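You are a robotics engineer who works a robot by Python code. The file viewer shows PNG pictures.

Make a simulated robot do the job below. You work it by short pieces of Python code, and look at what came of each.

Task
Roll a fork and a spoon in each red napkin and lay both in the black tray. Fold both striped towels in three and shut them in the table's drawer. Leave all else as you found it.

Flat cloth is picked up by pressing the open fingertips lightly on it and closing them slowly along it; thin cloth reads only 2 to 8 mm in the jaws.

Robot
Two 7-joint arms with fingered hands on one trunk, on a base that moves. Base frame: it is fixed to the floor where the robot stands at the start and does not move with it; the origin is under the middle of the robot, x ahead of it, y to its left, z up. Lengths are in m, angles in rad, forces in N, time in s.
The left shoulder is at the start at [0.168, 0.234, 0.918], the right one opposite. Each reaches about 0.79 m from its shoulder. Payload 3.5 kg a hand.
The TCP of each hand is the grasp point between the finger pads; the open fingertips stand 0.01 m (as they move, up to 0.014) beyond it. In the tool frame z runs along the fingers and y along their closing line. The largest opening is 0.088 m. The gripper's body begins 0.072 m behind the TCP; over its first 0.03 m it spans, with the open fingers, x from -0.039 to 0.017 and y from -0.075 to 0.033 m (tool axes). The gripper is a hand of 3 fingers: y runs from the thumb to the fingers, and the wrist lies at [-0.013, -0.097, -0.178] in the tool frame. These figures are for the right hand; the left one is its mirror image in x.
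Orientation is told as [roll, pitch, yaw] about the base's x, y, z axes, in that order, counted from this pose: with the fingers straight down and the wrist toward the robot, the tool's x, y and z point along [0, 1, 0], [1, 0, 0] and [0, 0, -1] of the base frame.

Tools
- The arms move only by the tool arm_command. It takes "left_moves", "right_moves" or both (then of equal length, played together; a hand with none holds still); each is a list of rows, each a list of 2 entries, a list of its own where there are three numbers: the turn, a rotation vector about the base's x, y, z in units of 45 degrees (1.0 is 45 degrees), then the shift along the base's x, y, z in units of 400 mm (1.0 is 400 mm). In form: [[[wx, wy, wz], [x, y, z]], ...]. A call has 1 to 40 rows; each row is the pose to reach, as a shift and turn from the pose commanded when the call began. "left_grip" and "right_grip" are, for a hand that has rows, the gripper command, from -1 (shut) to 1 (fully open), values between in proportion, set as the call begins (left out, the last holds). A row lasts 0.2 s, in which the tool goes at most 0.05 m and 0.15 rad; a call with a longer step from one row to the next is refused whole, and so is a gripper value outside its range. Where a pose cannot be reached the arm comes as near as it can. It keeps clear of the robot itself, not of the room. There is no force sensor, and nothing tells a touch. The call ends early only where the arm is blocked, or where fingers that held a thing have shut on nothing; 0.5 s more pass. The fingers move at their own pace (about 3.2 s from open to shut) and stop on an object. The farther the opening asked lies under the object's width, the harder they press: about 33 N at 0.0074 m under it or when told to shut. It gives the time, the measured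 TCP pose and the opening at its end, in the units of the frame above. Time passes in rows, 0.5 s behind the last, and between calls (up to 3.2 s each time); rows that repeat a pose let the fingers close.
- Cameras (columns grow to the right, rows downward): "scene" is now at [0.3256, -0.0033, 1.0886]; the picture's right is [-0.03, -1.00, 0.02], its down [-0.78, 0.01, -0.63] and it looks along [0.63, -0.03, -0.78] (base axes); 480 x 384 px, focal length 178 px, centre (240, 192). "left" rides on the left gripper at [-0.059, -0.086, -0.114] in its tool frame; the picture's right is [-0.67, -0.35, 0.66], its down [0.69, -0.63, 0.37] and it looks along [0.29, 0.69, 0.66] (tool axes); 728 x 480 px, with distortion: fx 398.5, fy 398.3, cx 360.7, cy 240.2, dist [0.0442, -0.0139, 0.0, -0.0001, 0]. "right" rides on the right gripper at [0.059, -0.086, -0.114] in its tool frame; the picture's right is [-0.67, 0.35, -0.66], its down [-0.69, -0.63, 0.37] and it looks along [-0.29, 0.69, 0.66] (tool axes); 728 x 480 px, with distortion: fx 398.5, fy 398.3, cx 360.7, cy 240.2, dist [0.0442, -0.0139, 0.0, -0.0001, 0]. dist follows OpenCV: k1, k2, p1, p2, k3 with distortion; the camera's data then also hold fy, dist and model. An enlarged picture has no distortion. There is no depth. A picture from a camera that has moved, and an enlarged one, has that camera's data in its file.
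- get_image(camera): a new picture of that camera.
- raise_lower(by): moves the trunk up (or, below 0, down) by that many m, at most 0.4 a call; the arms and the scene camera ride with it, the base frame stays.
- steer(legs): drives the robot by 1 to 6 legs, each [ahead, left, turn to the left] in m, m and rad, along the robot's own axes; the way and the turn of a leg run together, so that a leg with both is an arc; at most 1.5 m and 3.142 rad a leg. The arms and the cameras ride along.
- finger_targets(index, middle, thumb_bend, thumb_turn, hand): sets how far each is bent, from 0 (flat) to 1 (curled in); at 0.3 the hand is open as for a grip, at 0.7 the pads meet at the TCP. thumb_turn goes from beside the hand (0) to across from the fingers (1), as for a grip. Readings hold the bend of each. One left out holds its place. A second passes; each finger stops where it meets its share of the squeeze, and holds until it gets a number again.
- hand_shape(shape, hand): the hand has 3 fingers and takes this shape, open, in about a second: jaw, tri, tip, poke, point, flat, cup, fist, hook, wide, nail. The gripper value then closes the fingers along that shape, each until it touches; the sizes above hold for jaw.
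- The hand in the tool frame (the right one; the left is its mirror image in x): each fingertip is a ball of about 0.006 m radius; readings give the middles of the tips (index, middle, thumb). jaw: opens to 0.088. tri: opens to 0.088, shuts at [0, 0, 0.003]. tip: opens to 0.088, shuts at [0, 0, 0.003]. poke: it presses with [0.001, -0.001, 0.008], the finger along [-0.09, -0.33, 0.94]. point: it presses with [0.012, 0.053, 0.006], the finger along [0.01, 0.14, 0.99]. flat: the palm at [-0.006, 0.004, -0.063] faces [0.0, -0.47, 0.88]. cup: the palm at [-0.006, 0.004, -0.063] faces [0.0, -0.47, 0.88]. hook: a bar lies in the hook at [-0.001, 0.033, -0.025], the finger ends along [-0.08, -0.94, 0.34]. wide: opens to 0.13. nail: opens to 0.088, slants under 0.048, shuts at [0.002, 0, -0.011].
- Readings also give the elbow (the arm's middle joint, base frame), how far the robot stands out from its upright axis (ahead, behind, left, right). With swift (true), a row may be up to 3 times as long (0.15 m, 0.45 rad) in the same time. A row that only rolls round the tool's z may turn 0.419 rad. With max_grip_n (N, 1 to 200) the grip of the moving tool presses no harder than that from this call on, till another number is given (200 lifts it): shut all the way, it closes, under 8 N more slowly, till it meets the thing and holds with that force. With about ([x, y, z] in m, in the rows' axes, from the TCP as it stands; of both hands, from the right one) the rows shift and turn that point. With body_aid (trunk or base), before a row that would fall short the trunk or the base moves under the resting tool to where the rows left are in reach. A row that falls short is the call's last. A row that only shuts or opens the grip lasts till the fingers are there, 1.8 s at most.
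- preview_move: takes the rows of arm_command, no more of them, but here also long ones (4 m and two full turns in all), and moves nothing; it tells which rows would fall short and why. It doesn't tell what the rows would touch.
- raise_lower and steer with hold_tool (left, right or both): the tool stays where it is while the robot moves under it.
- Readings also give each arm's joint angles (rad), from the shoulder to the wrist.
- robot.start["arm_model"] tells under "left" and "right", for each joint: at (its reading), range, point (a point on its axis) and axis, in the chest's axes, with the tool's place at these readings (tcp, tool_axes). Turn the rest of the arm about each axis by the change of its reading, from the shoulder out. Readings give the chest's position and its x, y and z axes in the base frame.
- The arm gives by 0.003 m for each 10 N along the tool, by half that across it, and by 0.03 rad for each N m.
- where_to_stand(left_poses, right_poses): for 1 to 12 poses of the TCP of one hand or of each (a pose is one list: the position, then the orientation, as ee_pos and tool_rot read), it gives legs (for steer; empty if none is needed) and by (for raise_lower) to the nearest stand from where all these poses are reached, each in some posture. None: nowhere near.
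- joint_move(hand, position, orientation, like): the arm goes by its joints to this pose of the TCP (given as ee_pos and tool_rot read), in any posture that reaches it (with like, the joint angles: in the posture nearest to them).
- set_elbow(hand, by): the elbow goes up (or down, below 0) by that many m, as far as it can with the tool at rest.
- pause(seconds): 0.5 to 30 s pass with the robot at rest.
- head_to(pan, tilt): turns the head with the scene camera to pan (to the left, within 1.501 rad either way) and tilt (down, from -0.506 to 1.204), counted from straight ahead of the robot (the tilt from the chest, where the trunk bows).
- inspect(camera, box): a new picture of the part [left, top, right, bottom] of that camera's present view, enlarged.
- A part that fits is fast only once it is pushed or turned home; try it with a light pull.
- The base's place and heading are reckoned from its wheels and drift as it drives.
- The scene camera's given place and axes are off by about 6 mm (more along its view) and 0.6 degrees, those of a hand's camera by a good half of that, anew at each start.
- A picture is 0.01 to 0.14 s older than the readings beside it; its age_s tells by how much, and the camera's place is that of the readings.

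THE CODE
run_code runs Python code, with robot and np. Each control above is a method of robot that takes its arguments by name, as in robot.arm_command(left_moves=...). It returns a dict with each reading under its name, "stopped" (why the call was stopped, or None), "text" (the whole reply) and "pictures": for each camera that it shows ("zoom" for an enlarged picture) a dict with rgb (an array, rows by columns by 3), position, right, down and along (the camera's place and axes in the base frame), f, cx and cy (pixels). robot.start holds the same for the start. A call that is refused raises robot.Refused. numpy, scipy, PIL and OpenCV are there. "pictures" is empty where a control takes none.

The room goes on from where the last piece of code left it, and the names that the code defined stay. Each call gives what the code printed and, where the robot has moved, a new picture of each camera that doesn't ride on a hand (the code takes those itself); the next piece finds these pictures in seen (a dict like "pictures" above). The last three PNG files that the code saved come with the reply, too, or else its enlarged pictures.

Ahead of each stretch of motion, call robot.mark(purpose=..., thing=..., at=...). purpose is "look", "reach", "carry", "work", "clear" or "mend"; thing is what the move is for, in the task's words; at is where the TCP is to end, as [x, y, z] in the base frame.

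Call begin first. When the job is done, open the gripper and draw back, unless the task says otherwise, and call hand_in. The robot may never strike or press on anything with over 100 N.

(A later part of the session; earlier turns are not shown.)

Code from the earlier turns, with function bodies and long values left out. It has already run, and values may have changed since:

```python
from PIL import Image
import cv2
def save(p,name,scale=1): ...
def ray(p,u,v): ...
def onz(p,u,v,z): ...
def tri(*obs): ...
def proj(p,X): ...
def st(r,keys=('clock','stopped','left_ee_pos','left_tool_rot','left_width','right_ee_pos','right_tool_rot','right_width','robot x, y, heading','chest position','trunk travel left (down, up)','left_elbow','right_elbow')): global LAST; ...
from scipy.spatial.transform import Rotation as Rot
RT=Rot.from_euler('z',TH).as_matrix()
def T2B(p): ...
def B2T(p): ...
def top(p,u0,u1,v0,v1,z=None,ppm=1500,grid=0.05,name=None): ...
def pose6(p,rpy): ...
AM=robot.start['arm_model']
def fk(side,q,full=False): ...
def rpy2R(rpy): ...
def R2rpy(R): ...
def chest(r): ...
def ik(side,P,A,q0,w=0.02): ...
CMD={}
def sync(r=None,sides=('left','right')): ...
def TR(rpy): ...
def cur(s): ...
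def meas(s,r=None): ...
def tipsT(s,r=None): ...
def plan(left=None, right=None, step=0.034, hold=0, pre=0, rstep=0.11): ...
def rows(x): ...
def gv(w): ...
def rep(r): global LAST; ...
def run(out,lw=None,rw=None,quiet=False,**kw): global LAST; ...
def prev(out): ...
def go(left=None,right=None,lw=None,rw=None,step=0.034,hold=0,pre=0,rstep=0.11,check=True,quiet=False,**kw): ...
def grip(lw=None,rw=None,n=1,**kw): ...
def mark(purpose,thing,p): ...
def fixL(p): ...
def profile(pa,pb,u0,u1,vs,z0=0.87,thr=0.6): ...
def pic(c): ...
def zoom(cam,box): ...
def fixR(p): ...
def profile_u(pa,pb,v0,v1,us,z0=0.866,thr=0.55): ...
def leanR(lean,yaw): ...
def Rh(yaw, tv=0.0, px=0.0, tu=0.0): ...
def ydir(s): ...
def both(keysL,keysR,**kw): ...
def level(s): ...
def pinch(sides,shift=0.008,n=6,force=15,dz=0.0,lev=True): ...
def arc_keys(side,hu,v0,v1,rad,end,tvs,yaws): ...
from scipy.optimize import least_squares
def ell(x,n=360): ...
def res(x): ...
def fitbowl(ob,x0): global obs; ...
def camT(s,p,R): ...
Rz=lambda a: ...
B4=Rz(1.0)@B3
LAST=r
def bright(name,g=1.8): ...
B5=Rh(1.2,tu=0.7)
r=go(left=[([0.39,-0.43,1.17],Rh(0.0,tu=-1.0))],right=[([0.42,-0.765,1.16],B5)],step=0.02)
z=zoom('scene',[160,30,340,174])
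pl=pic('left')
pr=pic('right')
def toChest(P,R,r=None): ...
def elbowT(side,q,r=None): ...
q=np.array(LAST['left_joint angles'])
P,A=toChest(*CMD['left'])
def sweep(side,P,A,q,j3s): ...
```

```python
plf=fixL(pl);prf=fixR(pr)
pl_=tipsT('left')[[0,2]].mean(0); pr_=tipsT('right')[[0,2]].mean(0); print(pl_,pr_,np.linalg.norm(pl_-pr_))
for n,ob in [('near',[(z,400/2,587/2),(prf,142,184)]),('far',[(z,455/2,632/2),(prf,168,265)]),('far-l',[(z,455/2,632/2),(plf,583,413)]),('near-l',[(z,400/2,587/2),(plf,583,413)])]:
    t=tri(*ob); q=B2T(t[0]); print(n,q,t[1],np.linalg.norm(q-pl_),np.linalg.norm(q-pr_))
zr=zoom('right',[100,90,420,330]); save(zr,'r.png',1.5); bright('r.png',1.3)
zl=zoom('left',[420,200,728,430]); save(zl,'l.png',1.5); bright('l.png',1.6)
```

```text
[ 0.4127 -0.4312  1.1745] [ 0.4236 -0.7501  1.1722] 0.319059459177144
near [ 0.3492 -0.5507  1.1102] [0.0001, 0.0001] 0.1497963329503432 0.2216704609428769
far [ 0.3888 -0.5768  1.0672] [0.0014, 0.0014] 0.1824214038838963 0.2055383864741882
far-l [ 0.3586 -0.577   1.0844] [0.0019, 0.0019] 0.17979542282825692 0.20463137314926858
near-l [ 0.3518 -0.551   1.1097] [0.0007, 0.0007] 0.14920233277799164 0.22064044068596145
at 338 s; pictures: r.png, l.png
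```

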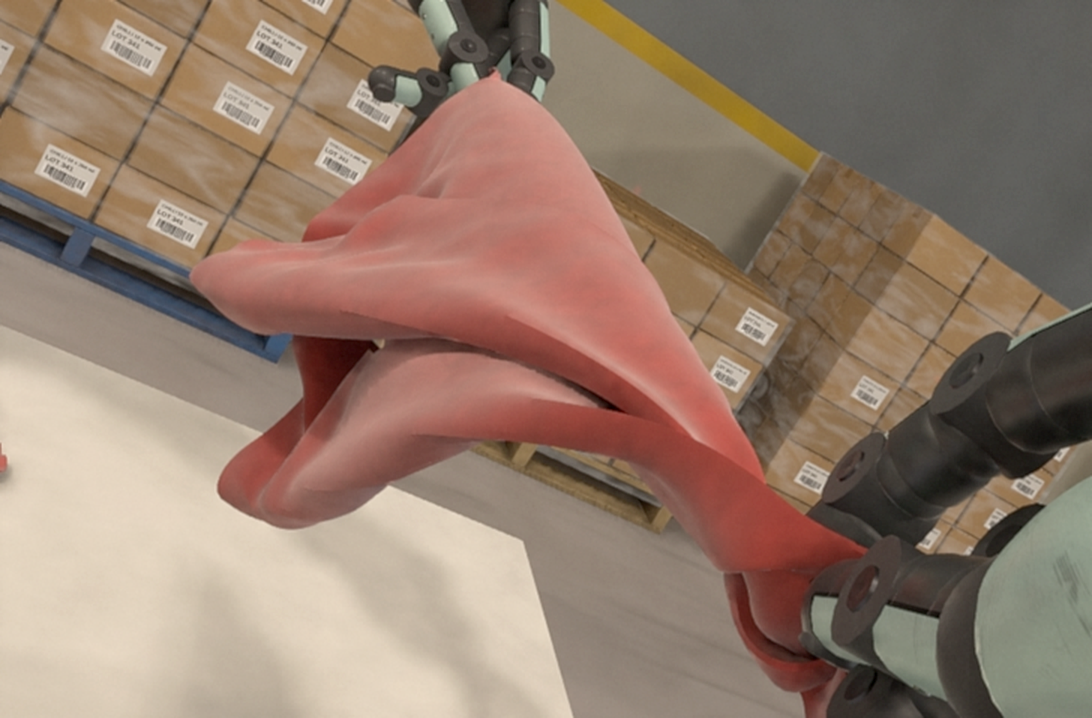

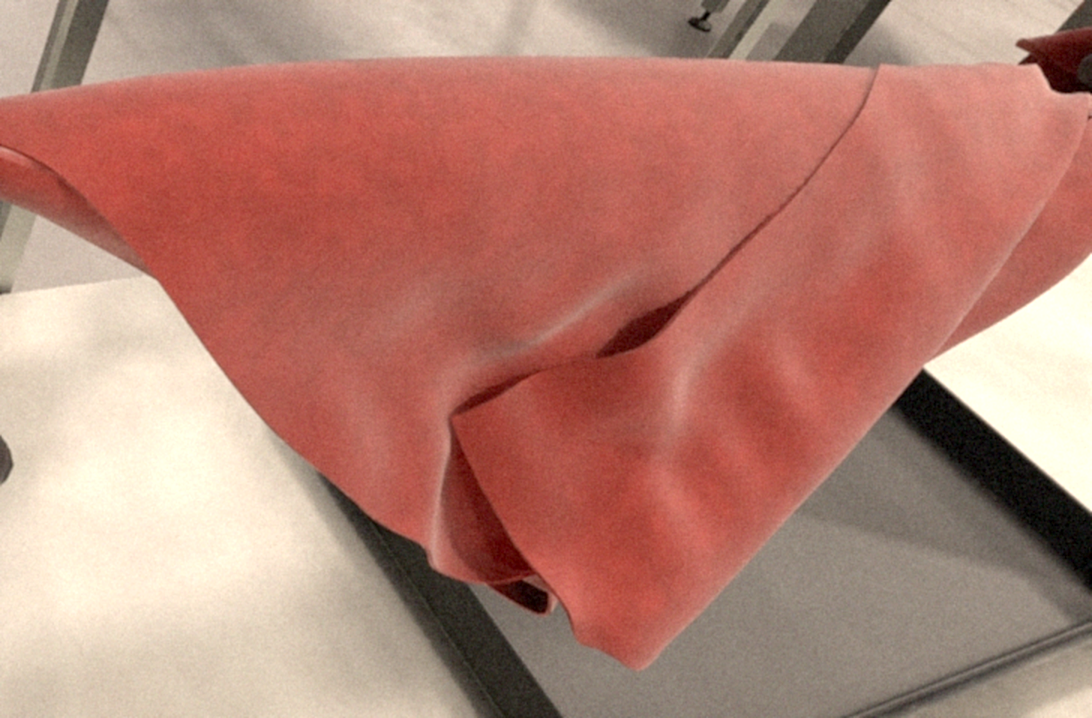

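```python
mark('mend','red napkin',[0.38,-0.74,1.05])
r=go(right=[([0.42,-0.66,1.06],B5),([0.42,-0.60,1.0],Rh(1.2,tu=0.5))],quiet=True)
r=grip(rw=0.05,quiet=True)
r=go(right=[([0.36,-0.74,1.03],Rh(1.0,tu=0.6))])
print(B2T(r['right_elbow']))
z=zoom('scene',[130,70,310,214]); save(z,'z.png',2)
pr=pic('right'); save(pr,'r.png',1)
# path of the wrist flip
Lg=Rh(-0.6,tu=-0.4,tv=-0.9); Pg=[0.38,-0.50,1.28]
P,A=toChest(T2B(Pg),Lg); qg,e1,e2=ik('left',P,A,np.array([1.7,1.1,-1.0,1.5,1.67,-0.87,0.79])); print(qg,e1,e2,elbowT('left',qg))
q0=np.array(r['left_joint angles']); c,C=chest(r)
for t in np.linspace(0,1,7):
    p,a=fk('left',q0+(qg-q0)*t); print(B2T(c+C@p).round(3),(RT.T@C@a)[:,2].round(2))
```

```text
7 rows: every row is in reach
5 rows: every row is in reach
t 343.4 stopped None 
  left: [ 0.3895 -0.4289  1.1708] [-1.    -0.004  0.002] w=0.0074 err=[-0.6568  1.0155  0.8   ] 
  right: [ 0.3603 -0.7401  1.0296] [ 0.351 -0.492  0.91 ] w=0.0515 err=[ 0.2735 -0.0897 -0.4   ]
  NOTE ["right joints allow a turn about the tool's z of: [2.793, -0.873]"]
[ 0.0667 -0.9776  0.999 ]
[ 1.738   0.9986 -0.818   1.8487  0.8861 -1.2017  1.3317] 1.9642694187258837e-05 0.00022939154032898765 [ 0.111  -0.1754  1.1775]
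[ 0.384 -0.429  1.174] [ 0.01 -0.84 -0.54]
[ 0.39  -0.493  1.168] [ 0.08 -0.78 -0.62]
[ 0.39  -0.543  1.176] [ 0.21 -0.72 -0.66]
[ 0.387 -0.571  1.195] [ 0.37 -0.66 -0.65]
[ 0.384 -0.575  1.223] [ 0.53 -0.57 -0.63]
[ 0.382 -0.551  1.253] [ 0.68 -0.43 -0.6 ]
[ 0.38 -0.5   1.28] [ 0.78 -0.24 -0.57]
at 344 s; pictures: scene, z.png, r.png
```

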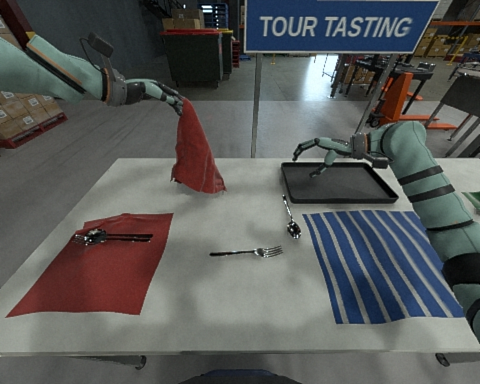

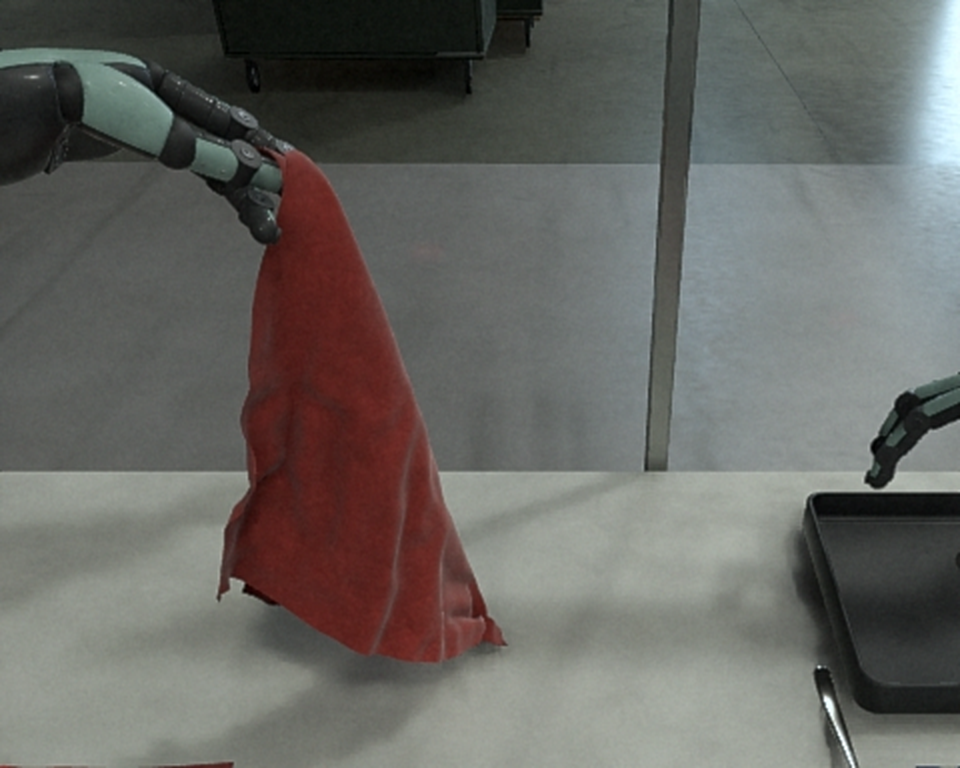

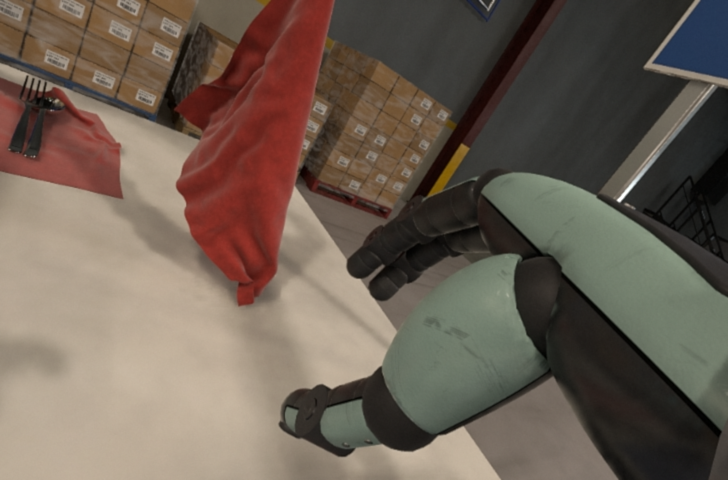

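```python
Pg=[0.38,-0.53,1.27]
mark('mend','red napkin',Pg)
r=robot.joint_move(hand='left',position=[float(a) for a in T2B(Pg)],orientation=[float(a) for a in R2rpy(Lg)],like=[float(a) for a in qg]); LAST=r; sync(r,['left']); rep(r)
print(r['left_joint angles'],B2T(r['left_elbow']))
```

```text
t 346.2 stopped None 
  left: [ 0.3795 -0.5296  1.2705] [ 0.152 -0.951 -0.482] w=0.0074 err=[0. 0. 0.] 
  right: [ 0.3604 -0.7403  1.0295] [ 0.351 -0.49   0.91 ] w=0.0515 err=[ 0.4735 -0.2897 -0.5   ]
[2.276, 1.091, -1.557, 1.864, 0.777, -0.997, 1.81] [ 0.0662 -0.1883  1.289 ]
at 346 s; pictures: scene
```

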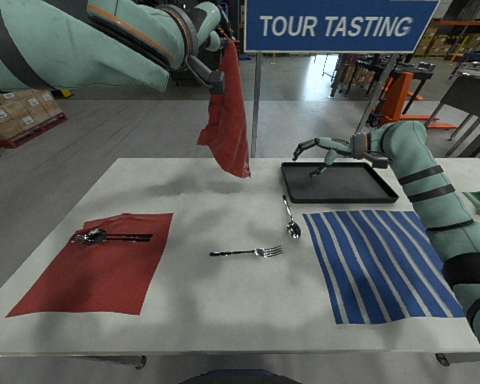

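```python
z=zoom('scene',[130,30,330,190]); save(z,'z.png',2)
pr=pic('right'); save(pr,'r.png',1.3)
```

```text
at 348 s; pictures: z.png, r.png
```

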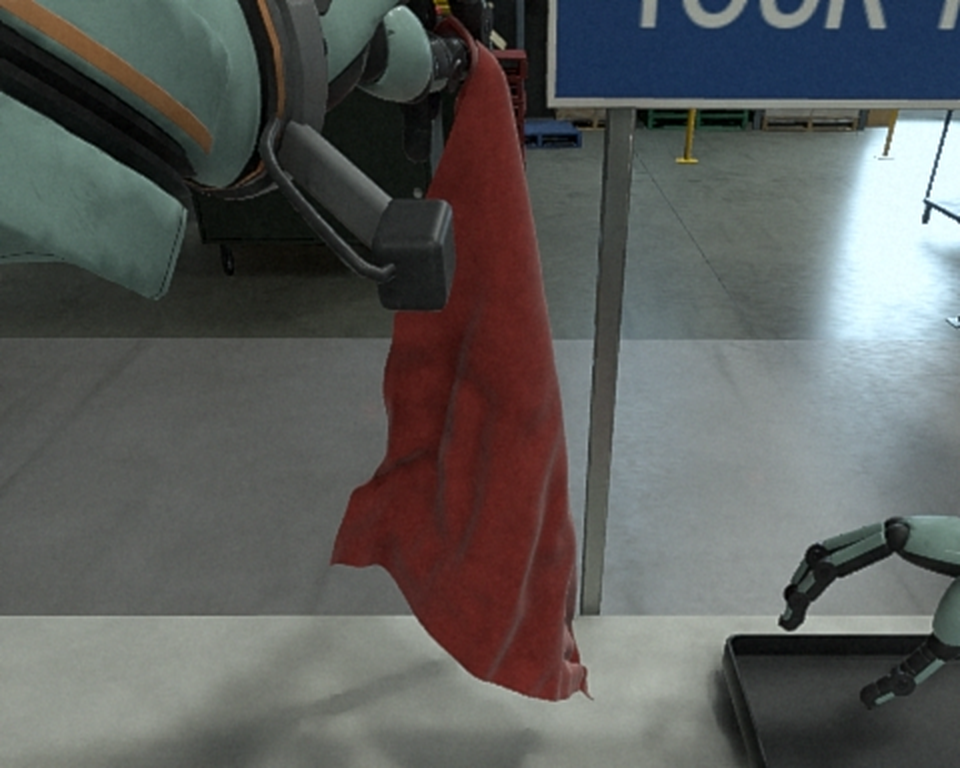

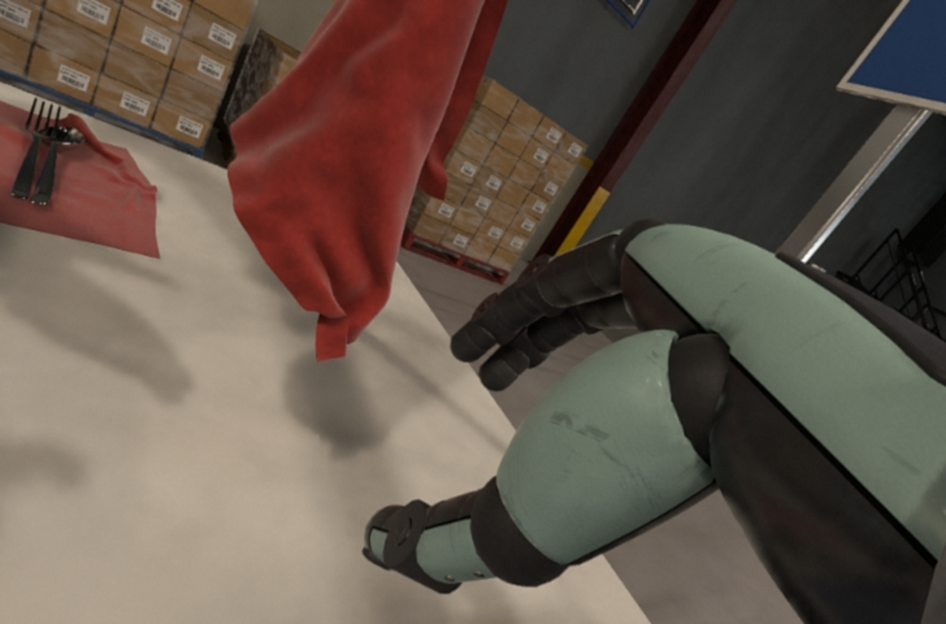

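```python
zr=zoom('right',[140,0,420,290]); save(zr,'r.png',1.6); bright('r.png',1.3)
pl=pic('left'); save(pl,'l.png',1)
prf=fixR(pr)
pl_=tipsT('left')[[0,2]].mean(0)
for n,ob in [('C1',[(z,332/2,565/2),(prf,231/1.3,125/1.3)]),('C0',[(z,592/2,698/2),(prf,318/1.3,360/1.3)]),('bot',[(z,490/2,682/2),(prf,235/1.3,205/1.3)])]:
    t=tri(*ob); q=B2T(t[0]); print(n,q,t[1],np.linalg.norm(q-pl_))
o,d=ray(prf,444/1.3,198/1.3)
for s_ in np.arange(0.24,0.42,0.02): q=B2T(o+s_*d); print(q.round(3),np.linalg.norm(q-pl_).round(3),proj(z,(o+s_*d)[None])[0]*2)
```

```text
C1 [ 0.3427 -0.4643  1.0549] [0.034, 0.034] 0.25075422029674255
C0 [ 0.3884 -0.6062  0.9627] [0.0085, 0.0085] 0.3336331464538095
bot [ 0.3359 -0.5432  1.0115] [0.0112, 0.0112] 0.2833022105909767
[ 0.387 -0.633  1.07 ] 0.239 [652.5285 561.5945]
[ 0.398 -0.616  1.067] 0.235 [620.4322 557.3533]
[ 0.408 -0.599  1.064] 0.234 [589.5471 553.2721]
[ 0.418 -0.582  1.061] 0.234 [559.8059 549.3421]
[ 0.429 -0.565  1.059] 0.236 [531.1463 545.555 ]
[ 0.439 -0.549  1.056] 0.239 [503.5102 541.9031]
[ 0.449 -0.532  1.053] 0.244 [476.8438 538.3794]
[ 0.459 -0.515  1.05 ] 0.251 [451.097  534.9772]
[ 0.47  -0.498  1.047] 0.258 [426.223  531.6903]
at 352 s; pictures: r.png, l.png
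```

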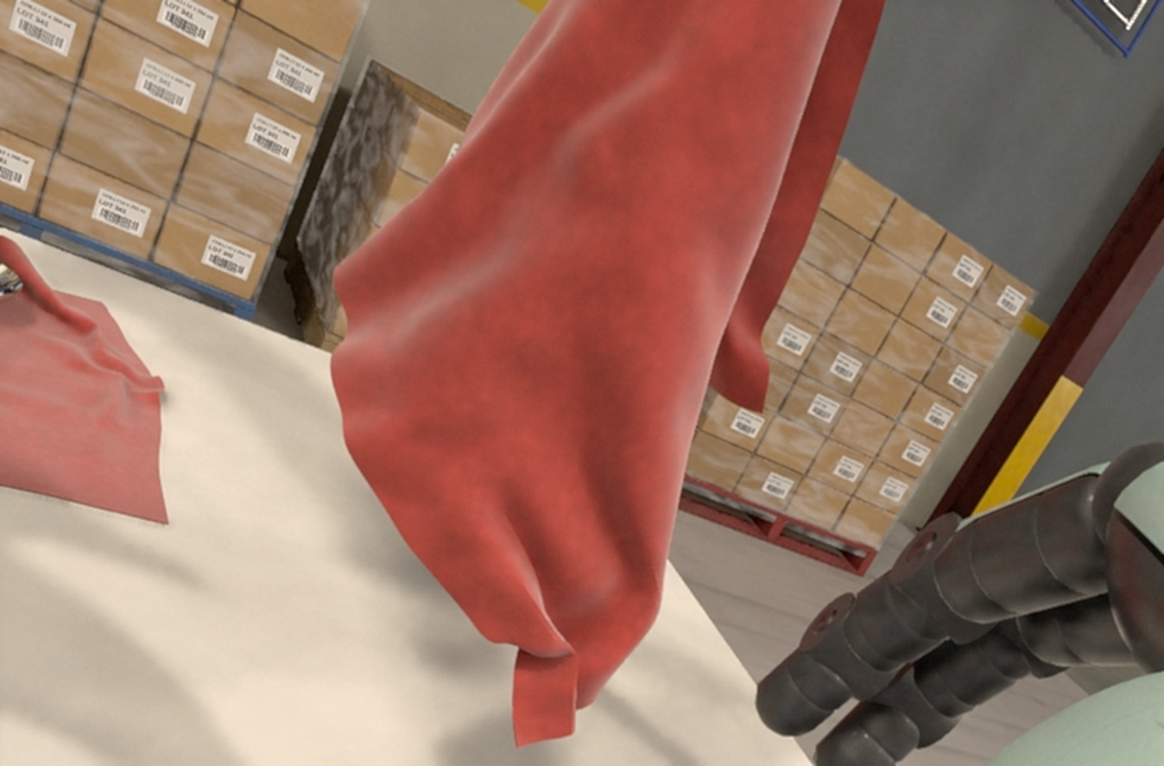

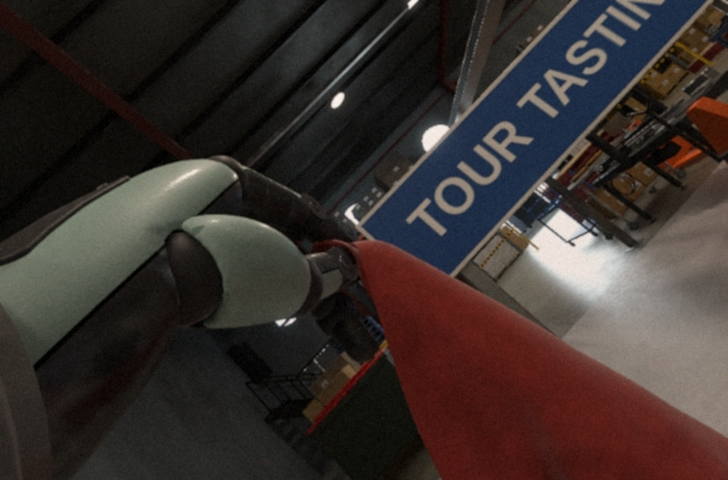

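```python
q=np.array(LAST['left_joint angles'])
for th,Pg in [(0.8,[0.44,-0.45,1.27]),(1.2,[0.46,-0.42,1.27]),(1.6,[0.44,-0.38,1.27])]:
    P,A=toChest(T2B(Pg),Rz(th)@Lg); qq,e1,e2=ik('left',P,A,q); print(th,qq.round(2),round(e1,4),elbowT('left',qq))
    prev(plan(left=[(Pg,Rz(th)@Lg)]))
```

```text
0.8 [ 2.32  0.76 -1.68  1.45  1.17 -1.85  2.13] 0.0 [ 0.0998 -0.2831  1.294 ]
8 rows: every row is in reach
1.2 [ 2.22  0.5  -1.59  0.97  1.24 -2.18  2.16] 0.0 [ 0.1249 -0.353   1.2557]
11 rows: every row is in reach
1.6 [ 2.15  0.21 -1.4   0.33  1.01 -2.31  2.06] 0.0001 [ 0.123  -0.4324  1.2146]
15 rows: every row is in reach
at 352 s; pictures: scene
```

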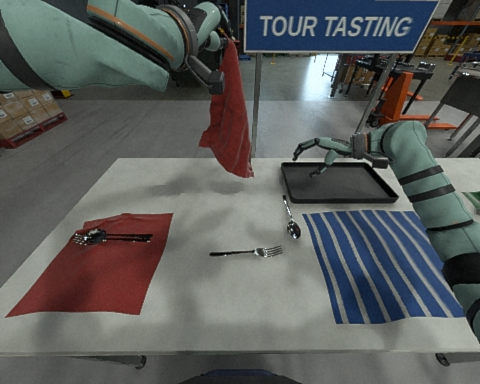

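```python
L2=Rz(0.75)@Lg
R2=Rz(0.2)@Rh(np.pi/2,tv=-1.05); print(RT.T@R2)
P,A=toChest(T2B([0.32,-0.53,1.06]),R2); qq,e1,e2=ik('right',P,A,np.array(LAST['right_joint angles'])); print(np.array(LAST['right_joint angles']),qq.round(2),e1,elbowT('right',qq))
mark('mend','red napkin',[0.32,-0.53,1.06])
r=go(left=[([0.47,-0.50,1.27],L2)],right=[([0.32,-0.54,1.06],R2)],rw=0.06,rstep=0.07,step=0.02)
print(B2T(r['left_elbow']),B2T(r['right_elbow']),r['right_joint angles'])
```

```text
[[-0.4877 -0.1987  0.8501]
 [-0.0989  0.9801  0.1723]
 [-0.8674  0.     -0.4976]]
[ 1.026  0.853 -0.199  1.431  2.243 -1.466 -0.009] [ 1.21  0.52 -0.53  1.95  1.23 -1.37 -0.48] 1.586302498361767e-05 [ 0.118  -0.8711  0.9871]
22 rows: every row is in reach
t 357.2 stopped None 
  left: [ 0.4697 -0.5002  1.2698] [ 0.154 -0.955  0.262] w=0.0074 err=[-0.2607 -0.2266 -0.2   ] 
  right: [ 0.3202 -0.5404  1.0599] [-1.049  0.     1.766] w=0.0616 err=[ 0.2587 -0.3788 -0.1   ]
  NOTE ["left joints allow a turn about the tool's z of: [1.92, -0.698]", "right joints allow a turn about the tool's z of: [1.396, -1.222]"]
[ 0.1113 -0.3294  1.284 ] [ 0.1158 -0.8836  0.993 ] [1.204, 0.569, -0.534, 1.99, 1.25, -1.358, -0.461]
at 357 s; pictures: scene
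```

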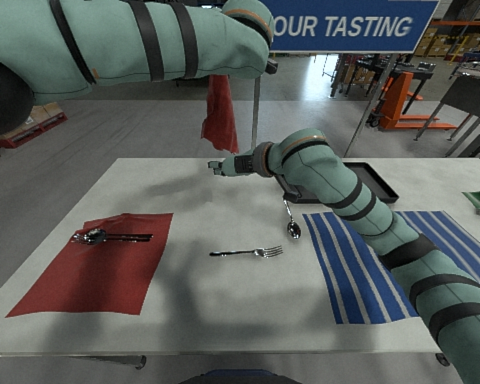

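```python
z=zoom('scene',[160,70,290,174]); pr=pic('right')
save(z,'z.png',2); save(pr,'r.png',1.3)
```

```text
at 358 s; pictures: z.png, r.png
```

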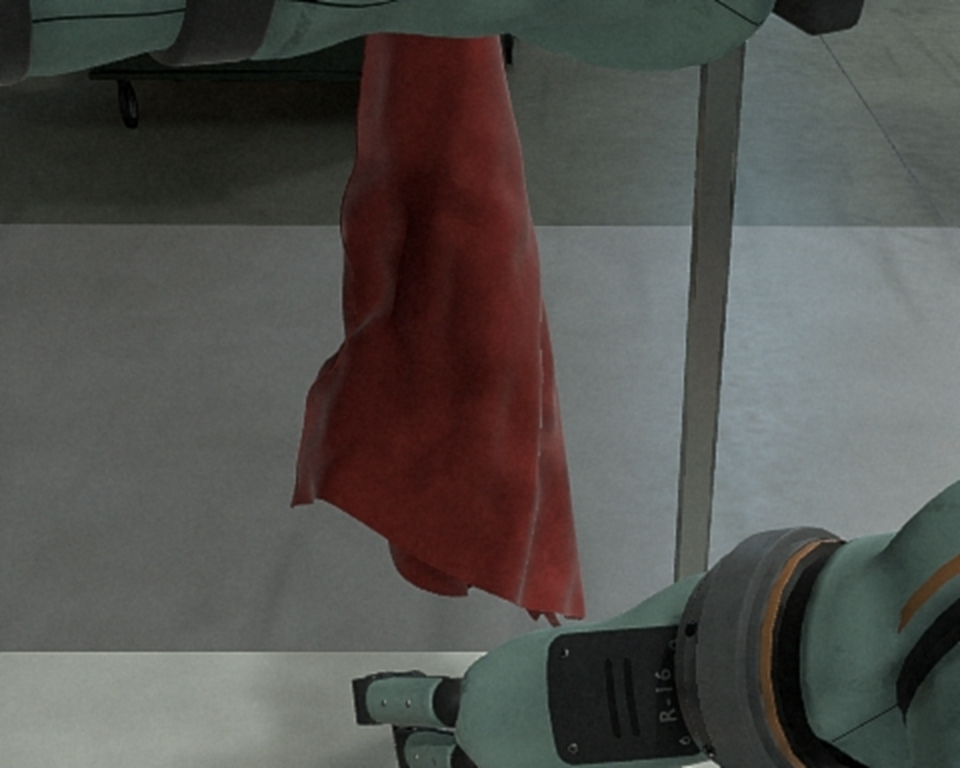

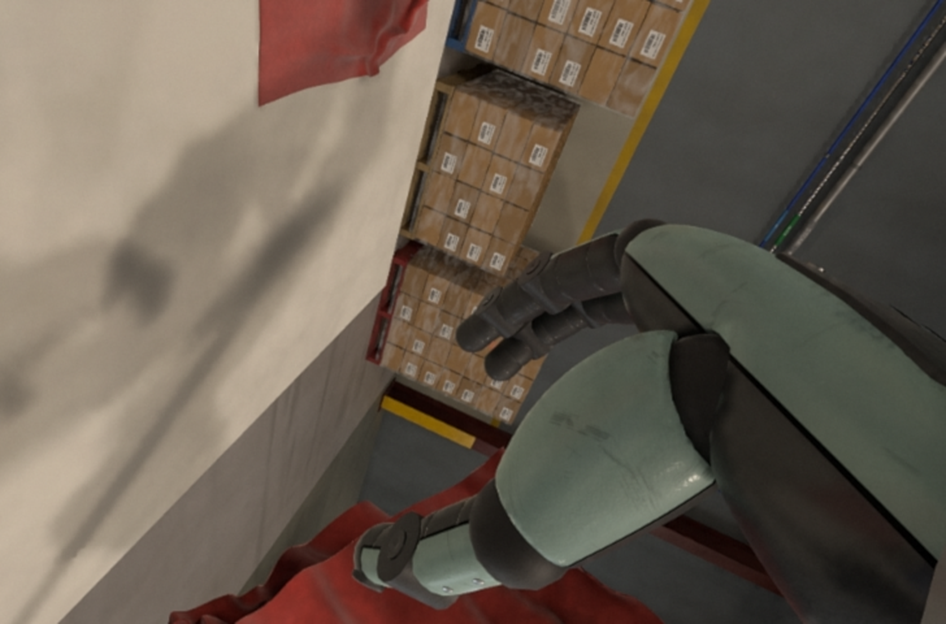

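```python
prf=fixR(pr)
pl_=tipsT('left')[[0,2]].mean(0)
im=np.array(Image.open('r.png')).copy()
for a,col in [((292,507),(0,255,0)),((322,370),(255,255,0))]:
    o,d=ray(z,a[0]/2,a[1]/2)
    for s_ in np.arange(0.45,0.66,0.01):
        X=o+s_*d;q=proj(prf,X[None])[0]*1.3
        cv2.circle(im,(int(q[0]),int(q[1])),2,col,-1)
        if round(s_*100)%3==0: cv2.putText(im,f'{s_:.2f}',(int(q[0]),int(q[1])-4),0,0.4,col,1); print(round(s_,2),B2T(X).round(3),np.linalg.norm(B2T(X)-pl_).round(3))
Image.fromarray(im).save('r2.png')
```

```text
0.45 [ 0.349 -0.467  1.114] 0.223
0.48 [ 0.376 -0.461  1.101] 0.221
0.51 [ 0.402 -0.455  1.088] 0.222
0.54 [ 0.428 -0.449  1.075] 0.227
0.57 [ 0.455 -0.442  1.062] 0.236
0.6 [ 0.481 -0.436  1.049] 0.248
0.63 [ 0.507 -0.43   1.036] 0.264
0.45 [ 0.368 -0.479  1.15 ] 0.182
0.48 [ 0.395 -0.474  1.139] 0.176
0.51 [ 0.423 -0.468  1.129] 0.174
0.54 [ 0.451 -0.463  1.118] 0.178
0.57 [ 0.478 -0.458  1.108] 0.186
0.6 [ 0.506 -0.452  1.097] 0.199
0.63 [ 0.533 -0.447  1.087] 0.215
at 358 s; pictures: r2.png
```

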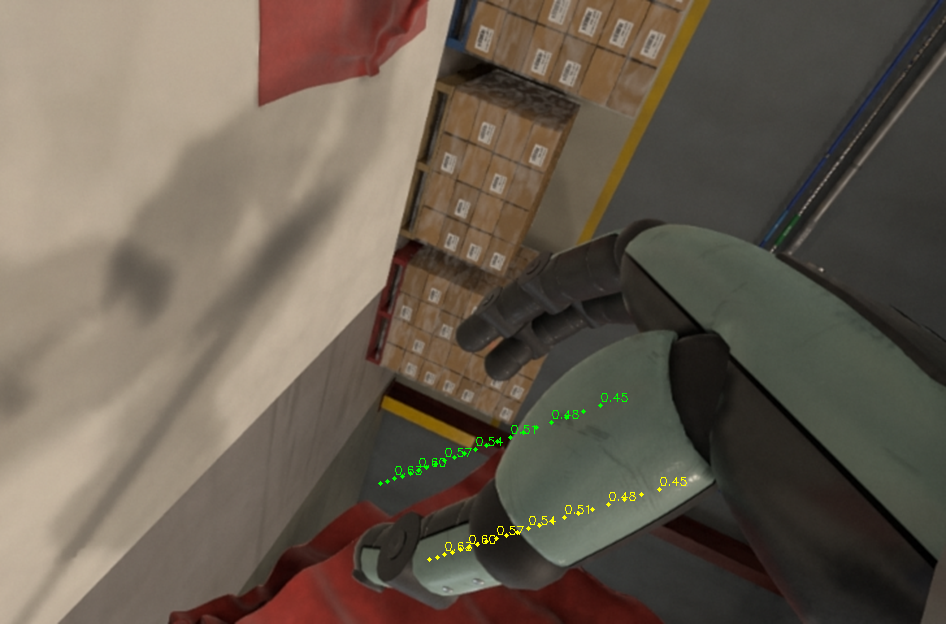

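```python
z0=zoom('scene',[160,70,290,174]); save(z0,'z0.png',2)
R3=Rz(0.15)@Rh(np.pi/2,tv=-1.3)
mark('mend','red napkin',[0.385,-0.465,1.09])
r=go(right=[([0.38,-0.468,1.088],R3)],rw=0.045,step=0.02)
print(B2T(r['right_elbow']))
z=zoom('scene',[160,70,290,174]); pr=pic('right')
save(z,'z.png',2); save(pr,'r.png',1.3)
```

```text
5 rows: every row is in reach
t 359.7 stopped None 
  left: [ 0.4698 -0.4998  1.27  ] [ 0.154 -0.956  0.262] w=0.0074 err=[-0.2607  0.1734  0.    ] 
  right: [ 0.3802 -0.4677  1.088 ] [-1.302  0.003  1.716] w=0.0441 err=[0.1167 0.312  0.    ]
  NOTE ["right joints allow a turn about the tool's z of: [0.873, -0.698]"]
[ 0.1295 -0.8087  0.992 ]
at 360 s; pictures: scene, z0.png, z.png, r.png
```

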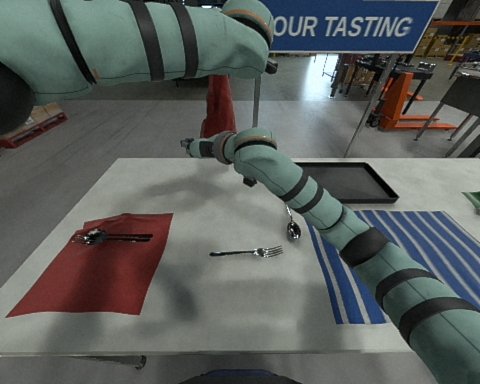

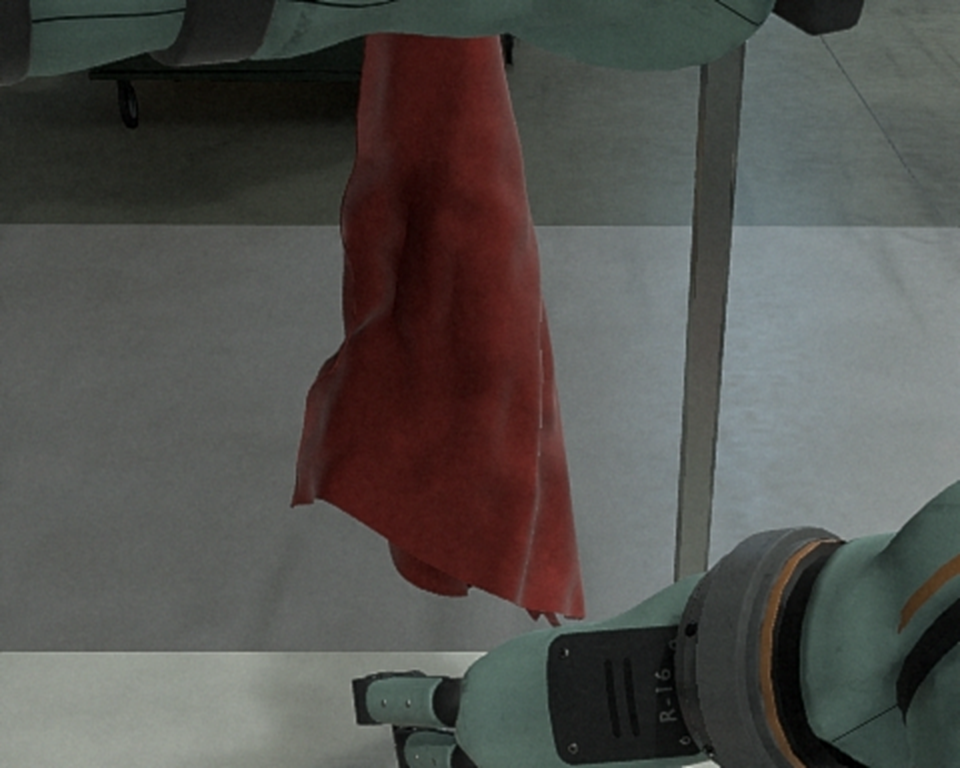

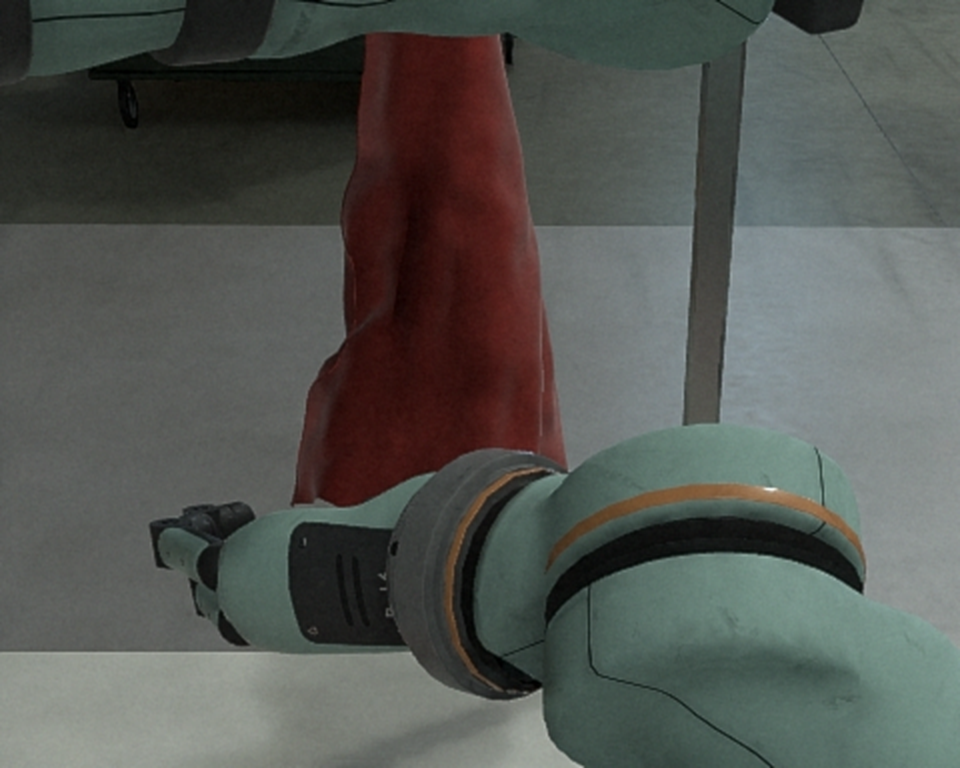

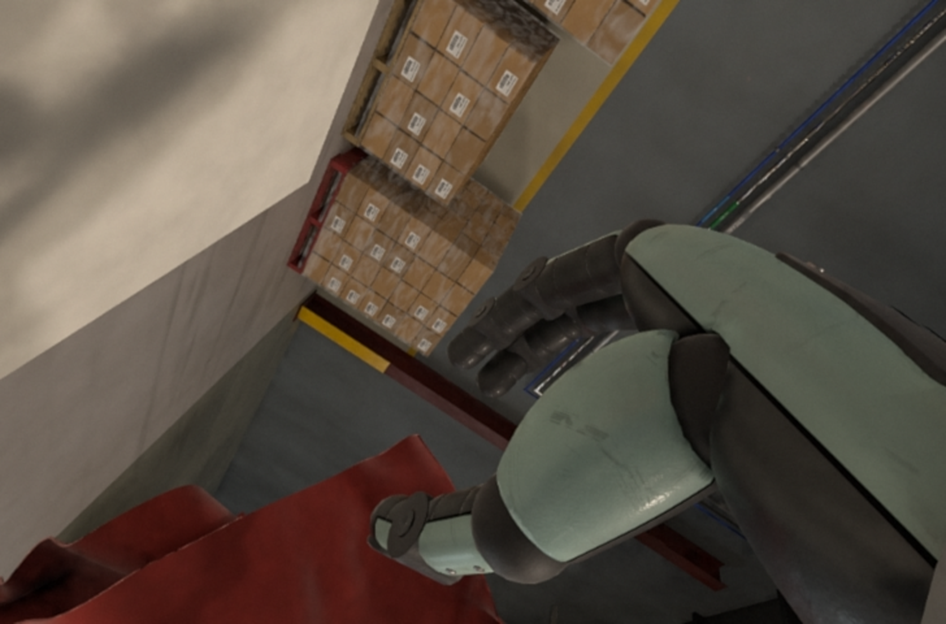

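```python
prf=fixR(pr)
for n,ob in [('C1',[(z0,292/2,507/2),(prf,418/1.3,434/1.3)]),('kink',[(z0,318/2,499/2),(prf,385/1.3,453/1.3)])]:
    t=tri(*ob); print(n,B2T(t[0]),t[1])
def epi(pa,a,pb,curve,sa=2,sb=1.3):
    best=None
    cv=np.array(curve,float); cv=np.vstack([np.linspace(cv[i],cv[i+1],30) for i in range(len(cv)-1)])
    for b in cv:
        t=tri((pa,a[0]/sa,a[1]/sa),(pb,b[0]/sb,b[1]/sb))
        if best is None or t[1][0]<best[1][0]: best=t
    return B2T(best[0]).round(4),best[1]
print(epi(z0,(300,460),prf,[(418,434),(455,487),(490,580),(500,622)]))
print(epi(z0,(308,400),prf,[(418,434),(455,487),(490,580),(500,622)]))
print(epi(z0,(350,517),prf,[(418,434),(385,453),(240,515),(60,610)]))
print(epi(z0,(388,541),prf,[(418,434),(385,453),(240,515),(60,610)]))
```

```text
C1 [ 0.4094 -0.4544  1.0854] [0.0017, 0.0017]
kink [ 0.4223 -0.4604  1.081 ] [0.0002, 0.0002]
(array([ 0.4156, -0.4573,  1.0993]), [0.0, 0.0])
(array([ 0.4253, -0.4613,  1.1173]), [0.0001, 0.0001])
(array([ 0.4211, -0.4717,  1.0742]), [0.0001, 0.0001])
(array([ 0.4156, -0.4858,  1.0669]), [0.0001, 0.0001])
at 360 s; pictures: none, as the robot has not moved
```

```python
R4=Rz(-0.3)@Rh(np.pi/2,tv=-1.3)
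mark('mend','red napkin',[0.42,-0.463,1.094])
r=go(right=[([0.395,-0.458,1.094],Rz(-0.15)@Rh(np.pi/2,tv=-1.3)),([0.421,-0.462,1.094],R4)],rw=0.04,step=0.012,rstep=0.08)
print(B2T(r['right_elbow']),tipsT('right'))
z=zoom('scene',[160,90,260,170]); pr=pic('right')
save(z,'z.png',2); save(pr,'r.png',1.3)
```

```text
6 rows: every row is in reach
t 361.6 stopped None 
  left: [ 0.4702 -0.4993  1.2699] [ 0.152 -0.956  0.262] w=0.0074 err=[ 0.1393  0.6734 -0.1   ] 
  right: [ 0.4216 -0.461   1.0937] [-1.302  0.003  1.267] w=0.0402 err=[ 0.476  1.047 -0.3  ]
  NOTE ["right joints allow a turn about the tool's z of: [1.571, -1.396]"]
[ 0.1414 -0.7487  1.034 ] [[ 0.4301 -0.4361  1.0881]
 [ 0.4346 -0.4378  1.1009]
 [ 0.4156 -0.4869  1.0931]]
at 362 s; pictures: scene, z.png, r.png
```

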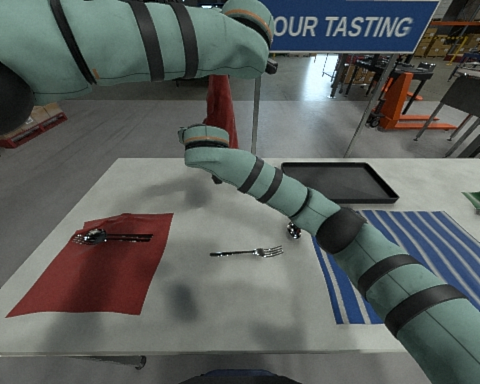

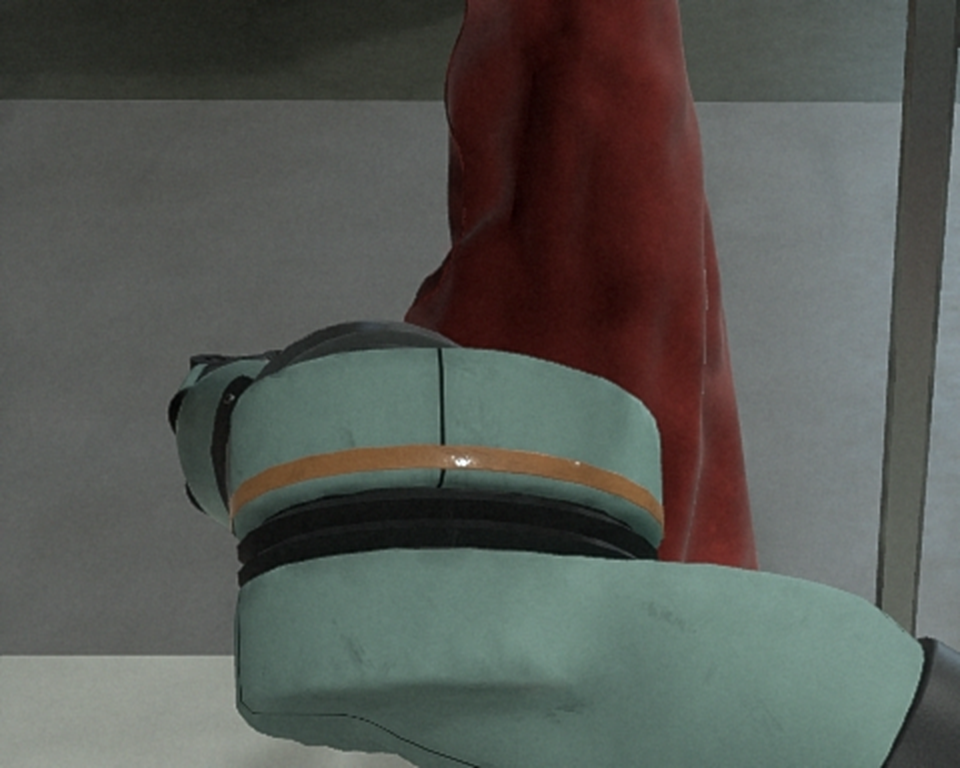

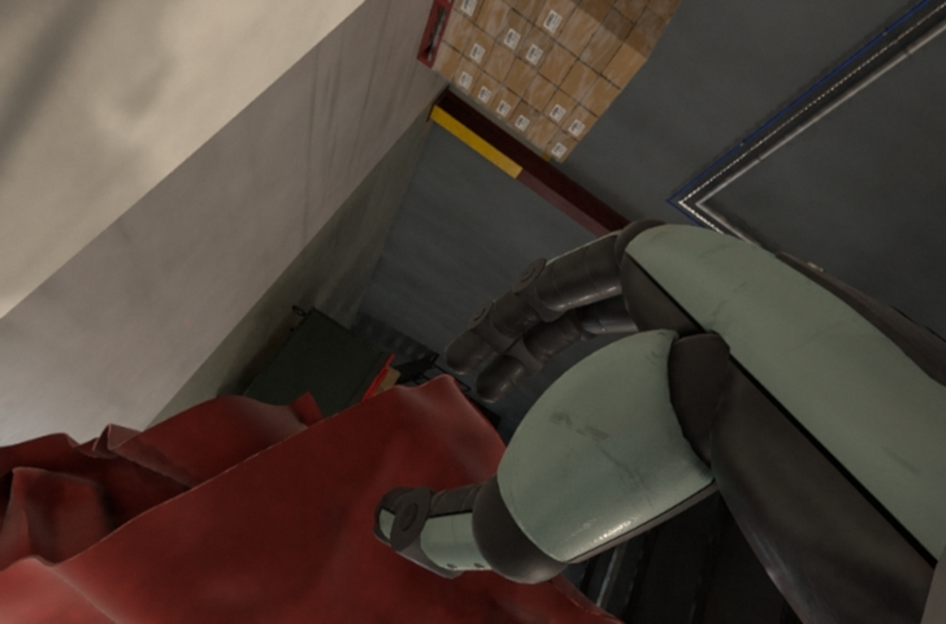

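```python
r=run({'right':np.tile(np.r_[0,0,0,RT@np.array([0.002,-0.001,0])],(10,1))},rw=0,max_grip_n=20)
print(r['right_fingertips'],r['right_bend'])
pr=pic('right'); save(pr,'r.png',1.3)
```

```text
t 363.7 stopped None 
  left: [ 0.4703 -0.4995  1.27  ] [ 0.152 -0.956  0.262] w=0.0074 err=[0.2393 0.5734 0.    ] 
  right: [ 0.4234 -0.4622  1.0941] [-1.302  0.003  1.269] w=0.0 err=[0.2745 0.8109 0.1   ]
  NOTE ["right joints allow a turn about the tool's z of: [1.571, -1.396]"]
[[0.0077, 0.0046, 0.0033], [-0.008, 0.001, 0.0028], [0.0015, -0.0035, 0.0022]] [0.7, 0.72, 0.7, 1.0]
at 364 s; pictures: scene, r.png
```

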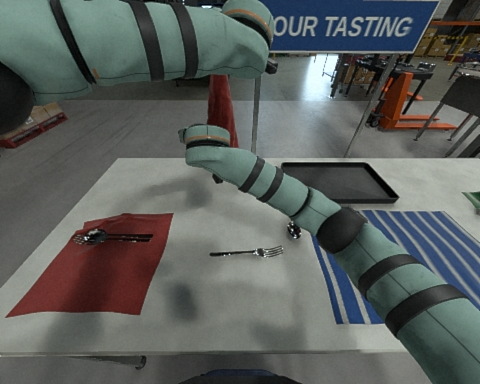

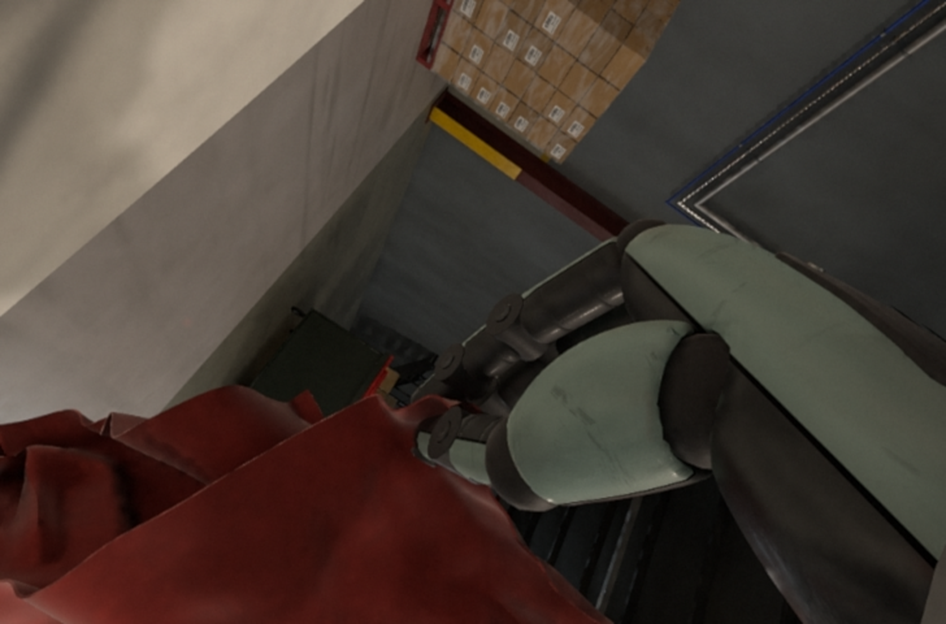

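```python
offL=np.array([-0.004,0.024,0.0])
def tcpL(p,R): return np.array(p)-RT.T@R@offL
La=Rh(-0.4,tu=-0.55,tv=-0.45); Ra=Rh(1.55,tu=0.25,tv=-0.7)
Lm=Rot.from_matrix([L2,La]).mean().as_matrix(); Rm=Rot.from_matrix([R4,Ra]).mean().as_matrix()
mark('mend','red napkin',[0.49,-0.66,1.17])
kl=[(tcpL([0.50,-0.44,1.24],Lm),Lm),(tcpL([0.49,-0.425,1.17],La),La)]
kr=[([0.40,-0.57,1.11],Rm),([0.49,-0.66,1.17],Ra)]
r=go(left=kl,right=kr,step=0.022,rstep=0.09)
print(B2T(r['left_elbow']),B2T(r['right_elbow']),r['left_joint angles'],r['right_joint angles'])
z=zoom('scene',[150,50,340,202]); save(z,'z.png',2)
```

```text
12 rows: every row is in reach
t 367.0 stopped None 
  left: [ 0.4721 -0.418   1.1551] [-0.422 -0.579 -0.145] w=0.0074 err=[ 0.4961  0.6024 -0.4697] 
  right: [ 0.4911 -0.6591  1.1699] [-0.7   -0.262  1.554] w=0.0 err=[ 1.012   1.0217 -0.1   ]
  NOTE ["left joints allow a turn about the tool's z of: [0.0, -2.094]", "right joints allow a turn about the tool's z of: [3.142, -0.349]"]
[ 0.0746 -0.151   1.234 ] [ 0.1501 -0.8483  1.123 ] [2.042, 1.185, -1.649, 1.48, 1.435, -0.365, 1.11] [1.644, 0.562, -0.251, 0.902, 1.772, -1.501, -0.808]
at 367 s; pictures: scene, z.png
```

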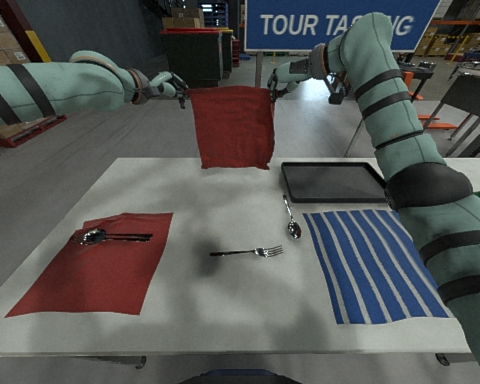

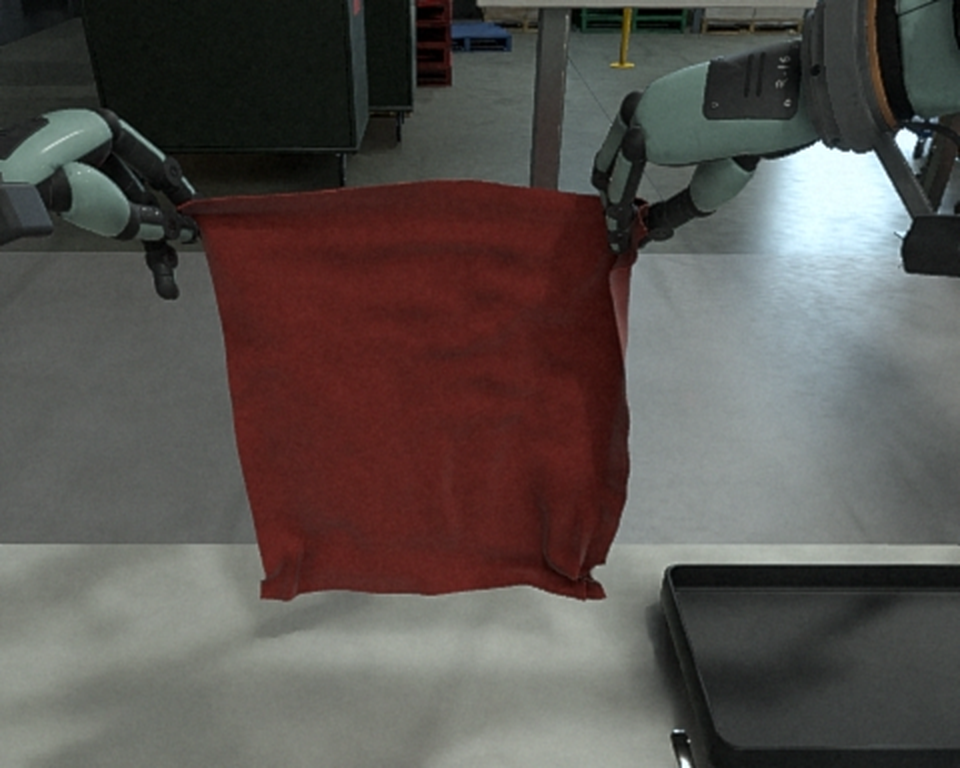

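```python
mark('mend','red napkin',[0.25,-0.65,0.885])
Ls=[Rh(-0.45,tu=-0.5,tv=-0.45),Rh(-0.5,tu=-0.4,tv=-0.3),Rh(-0.55,tu=-0.3,tv=-0.1),Rh(-0.6,tu=-0.25,tv=-0.05)]
Rs=[Rh(1.55,tu=0.2,tv=-0.7),Rh(1.55,tu=0.15,tv=-0.5),Rh(1.55,tu=0.1,tv=-0.25),Rh(1.55,tu=0.1,tv=-0.15)]
path=[(0.51,1.115),(0.42,1.01),(0.305,0.91),(0.25,0.886)]
kl=[(tcpL([u,-0.41,zz+0.004],R),R) for (u,zz),R in zip(path,Ls)]
kr=[([u,-0.648,zz],R) for (u,zz),R in zip(path,Rs)]
r=go(left=kl,right=kr,step=[0.016,0.022,0.022,0.015])
print(B2T(r['left_elbow']),B2T(r['right_elbow']),tipsT('left'),tipsT('right'))
r=robot.head_to(pan=0,tilt=0.85); LAST=r
z=zoom('scene',[150,80,330,224]); save(z,'z.png',2)
top(z,0.15,0.6,-0.78,-0.33,z=0.862,ppm=1700,name='t.png')
```

```text
21 rows: every row is in reach
t 372.8 stopped None 
  left: [ 0.2325 -0.3941  0.8846] [-0.185 -0.181 -0.572] w=0.0074 err=[ 0.0739 -0.182  -0.3807] 
  right: [ 0.2501 -0.6476  0.8858] [-0.15  -0.101  1.552] w=0.0 err=[ 0.0037  0.4401 -0.2   ]
  NOTE ["left joints allow a turn about the tool's z of: [0.175, -1.396]", "right joints allow a turn about the tool's z of: [2.269, -4.014]"]
[ 0.0069 -0.0657  1.156 ] [ 0.0501 -0.9556  0.944 ] [[ 0.2535 -0.414   0.8849]
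 [ 0.2285 -0.3815  0.883 ]
 [ 0.2473 -0.4046  0.8939]] [[ 0.2443 -0.6429  0.8828]
 [ 0.2595 -0.648   0.8844]
 [ 0.2504 -0.6511  0.8842]]
at 374 s; pictures: scene, z.png, t.png
```

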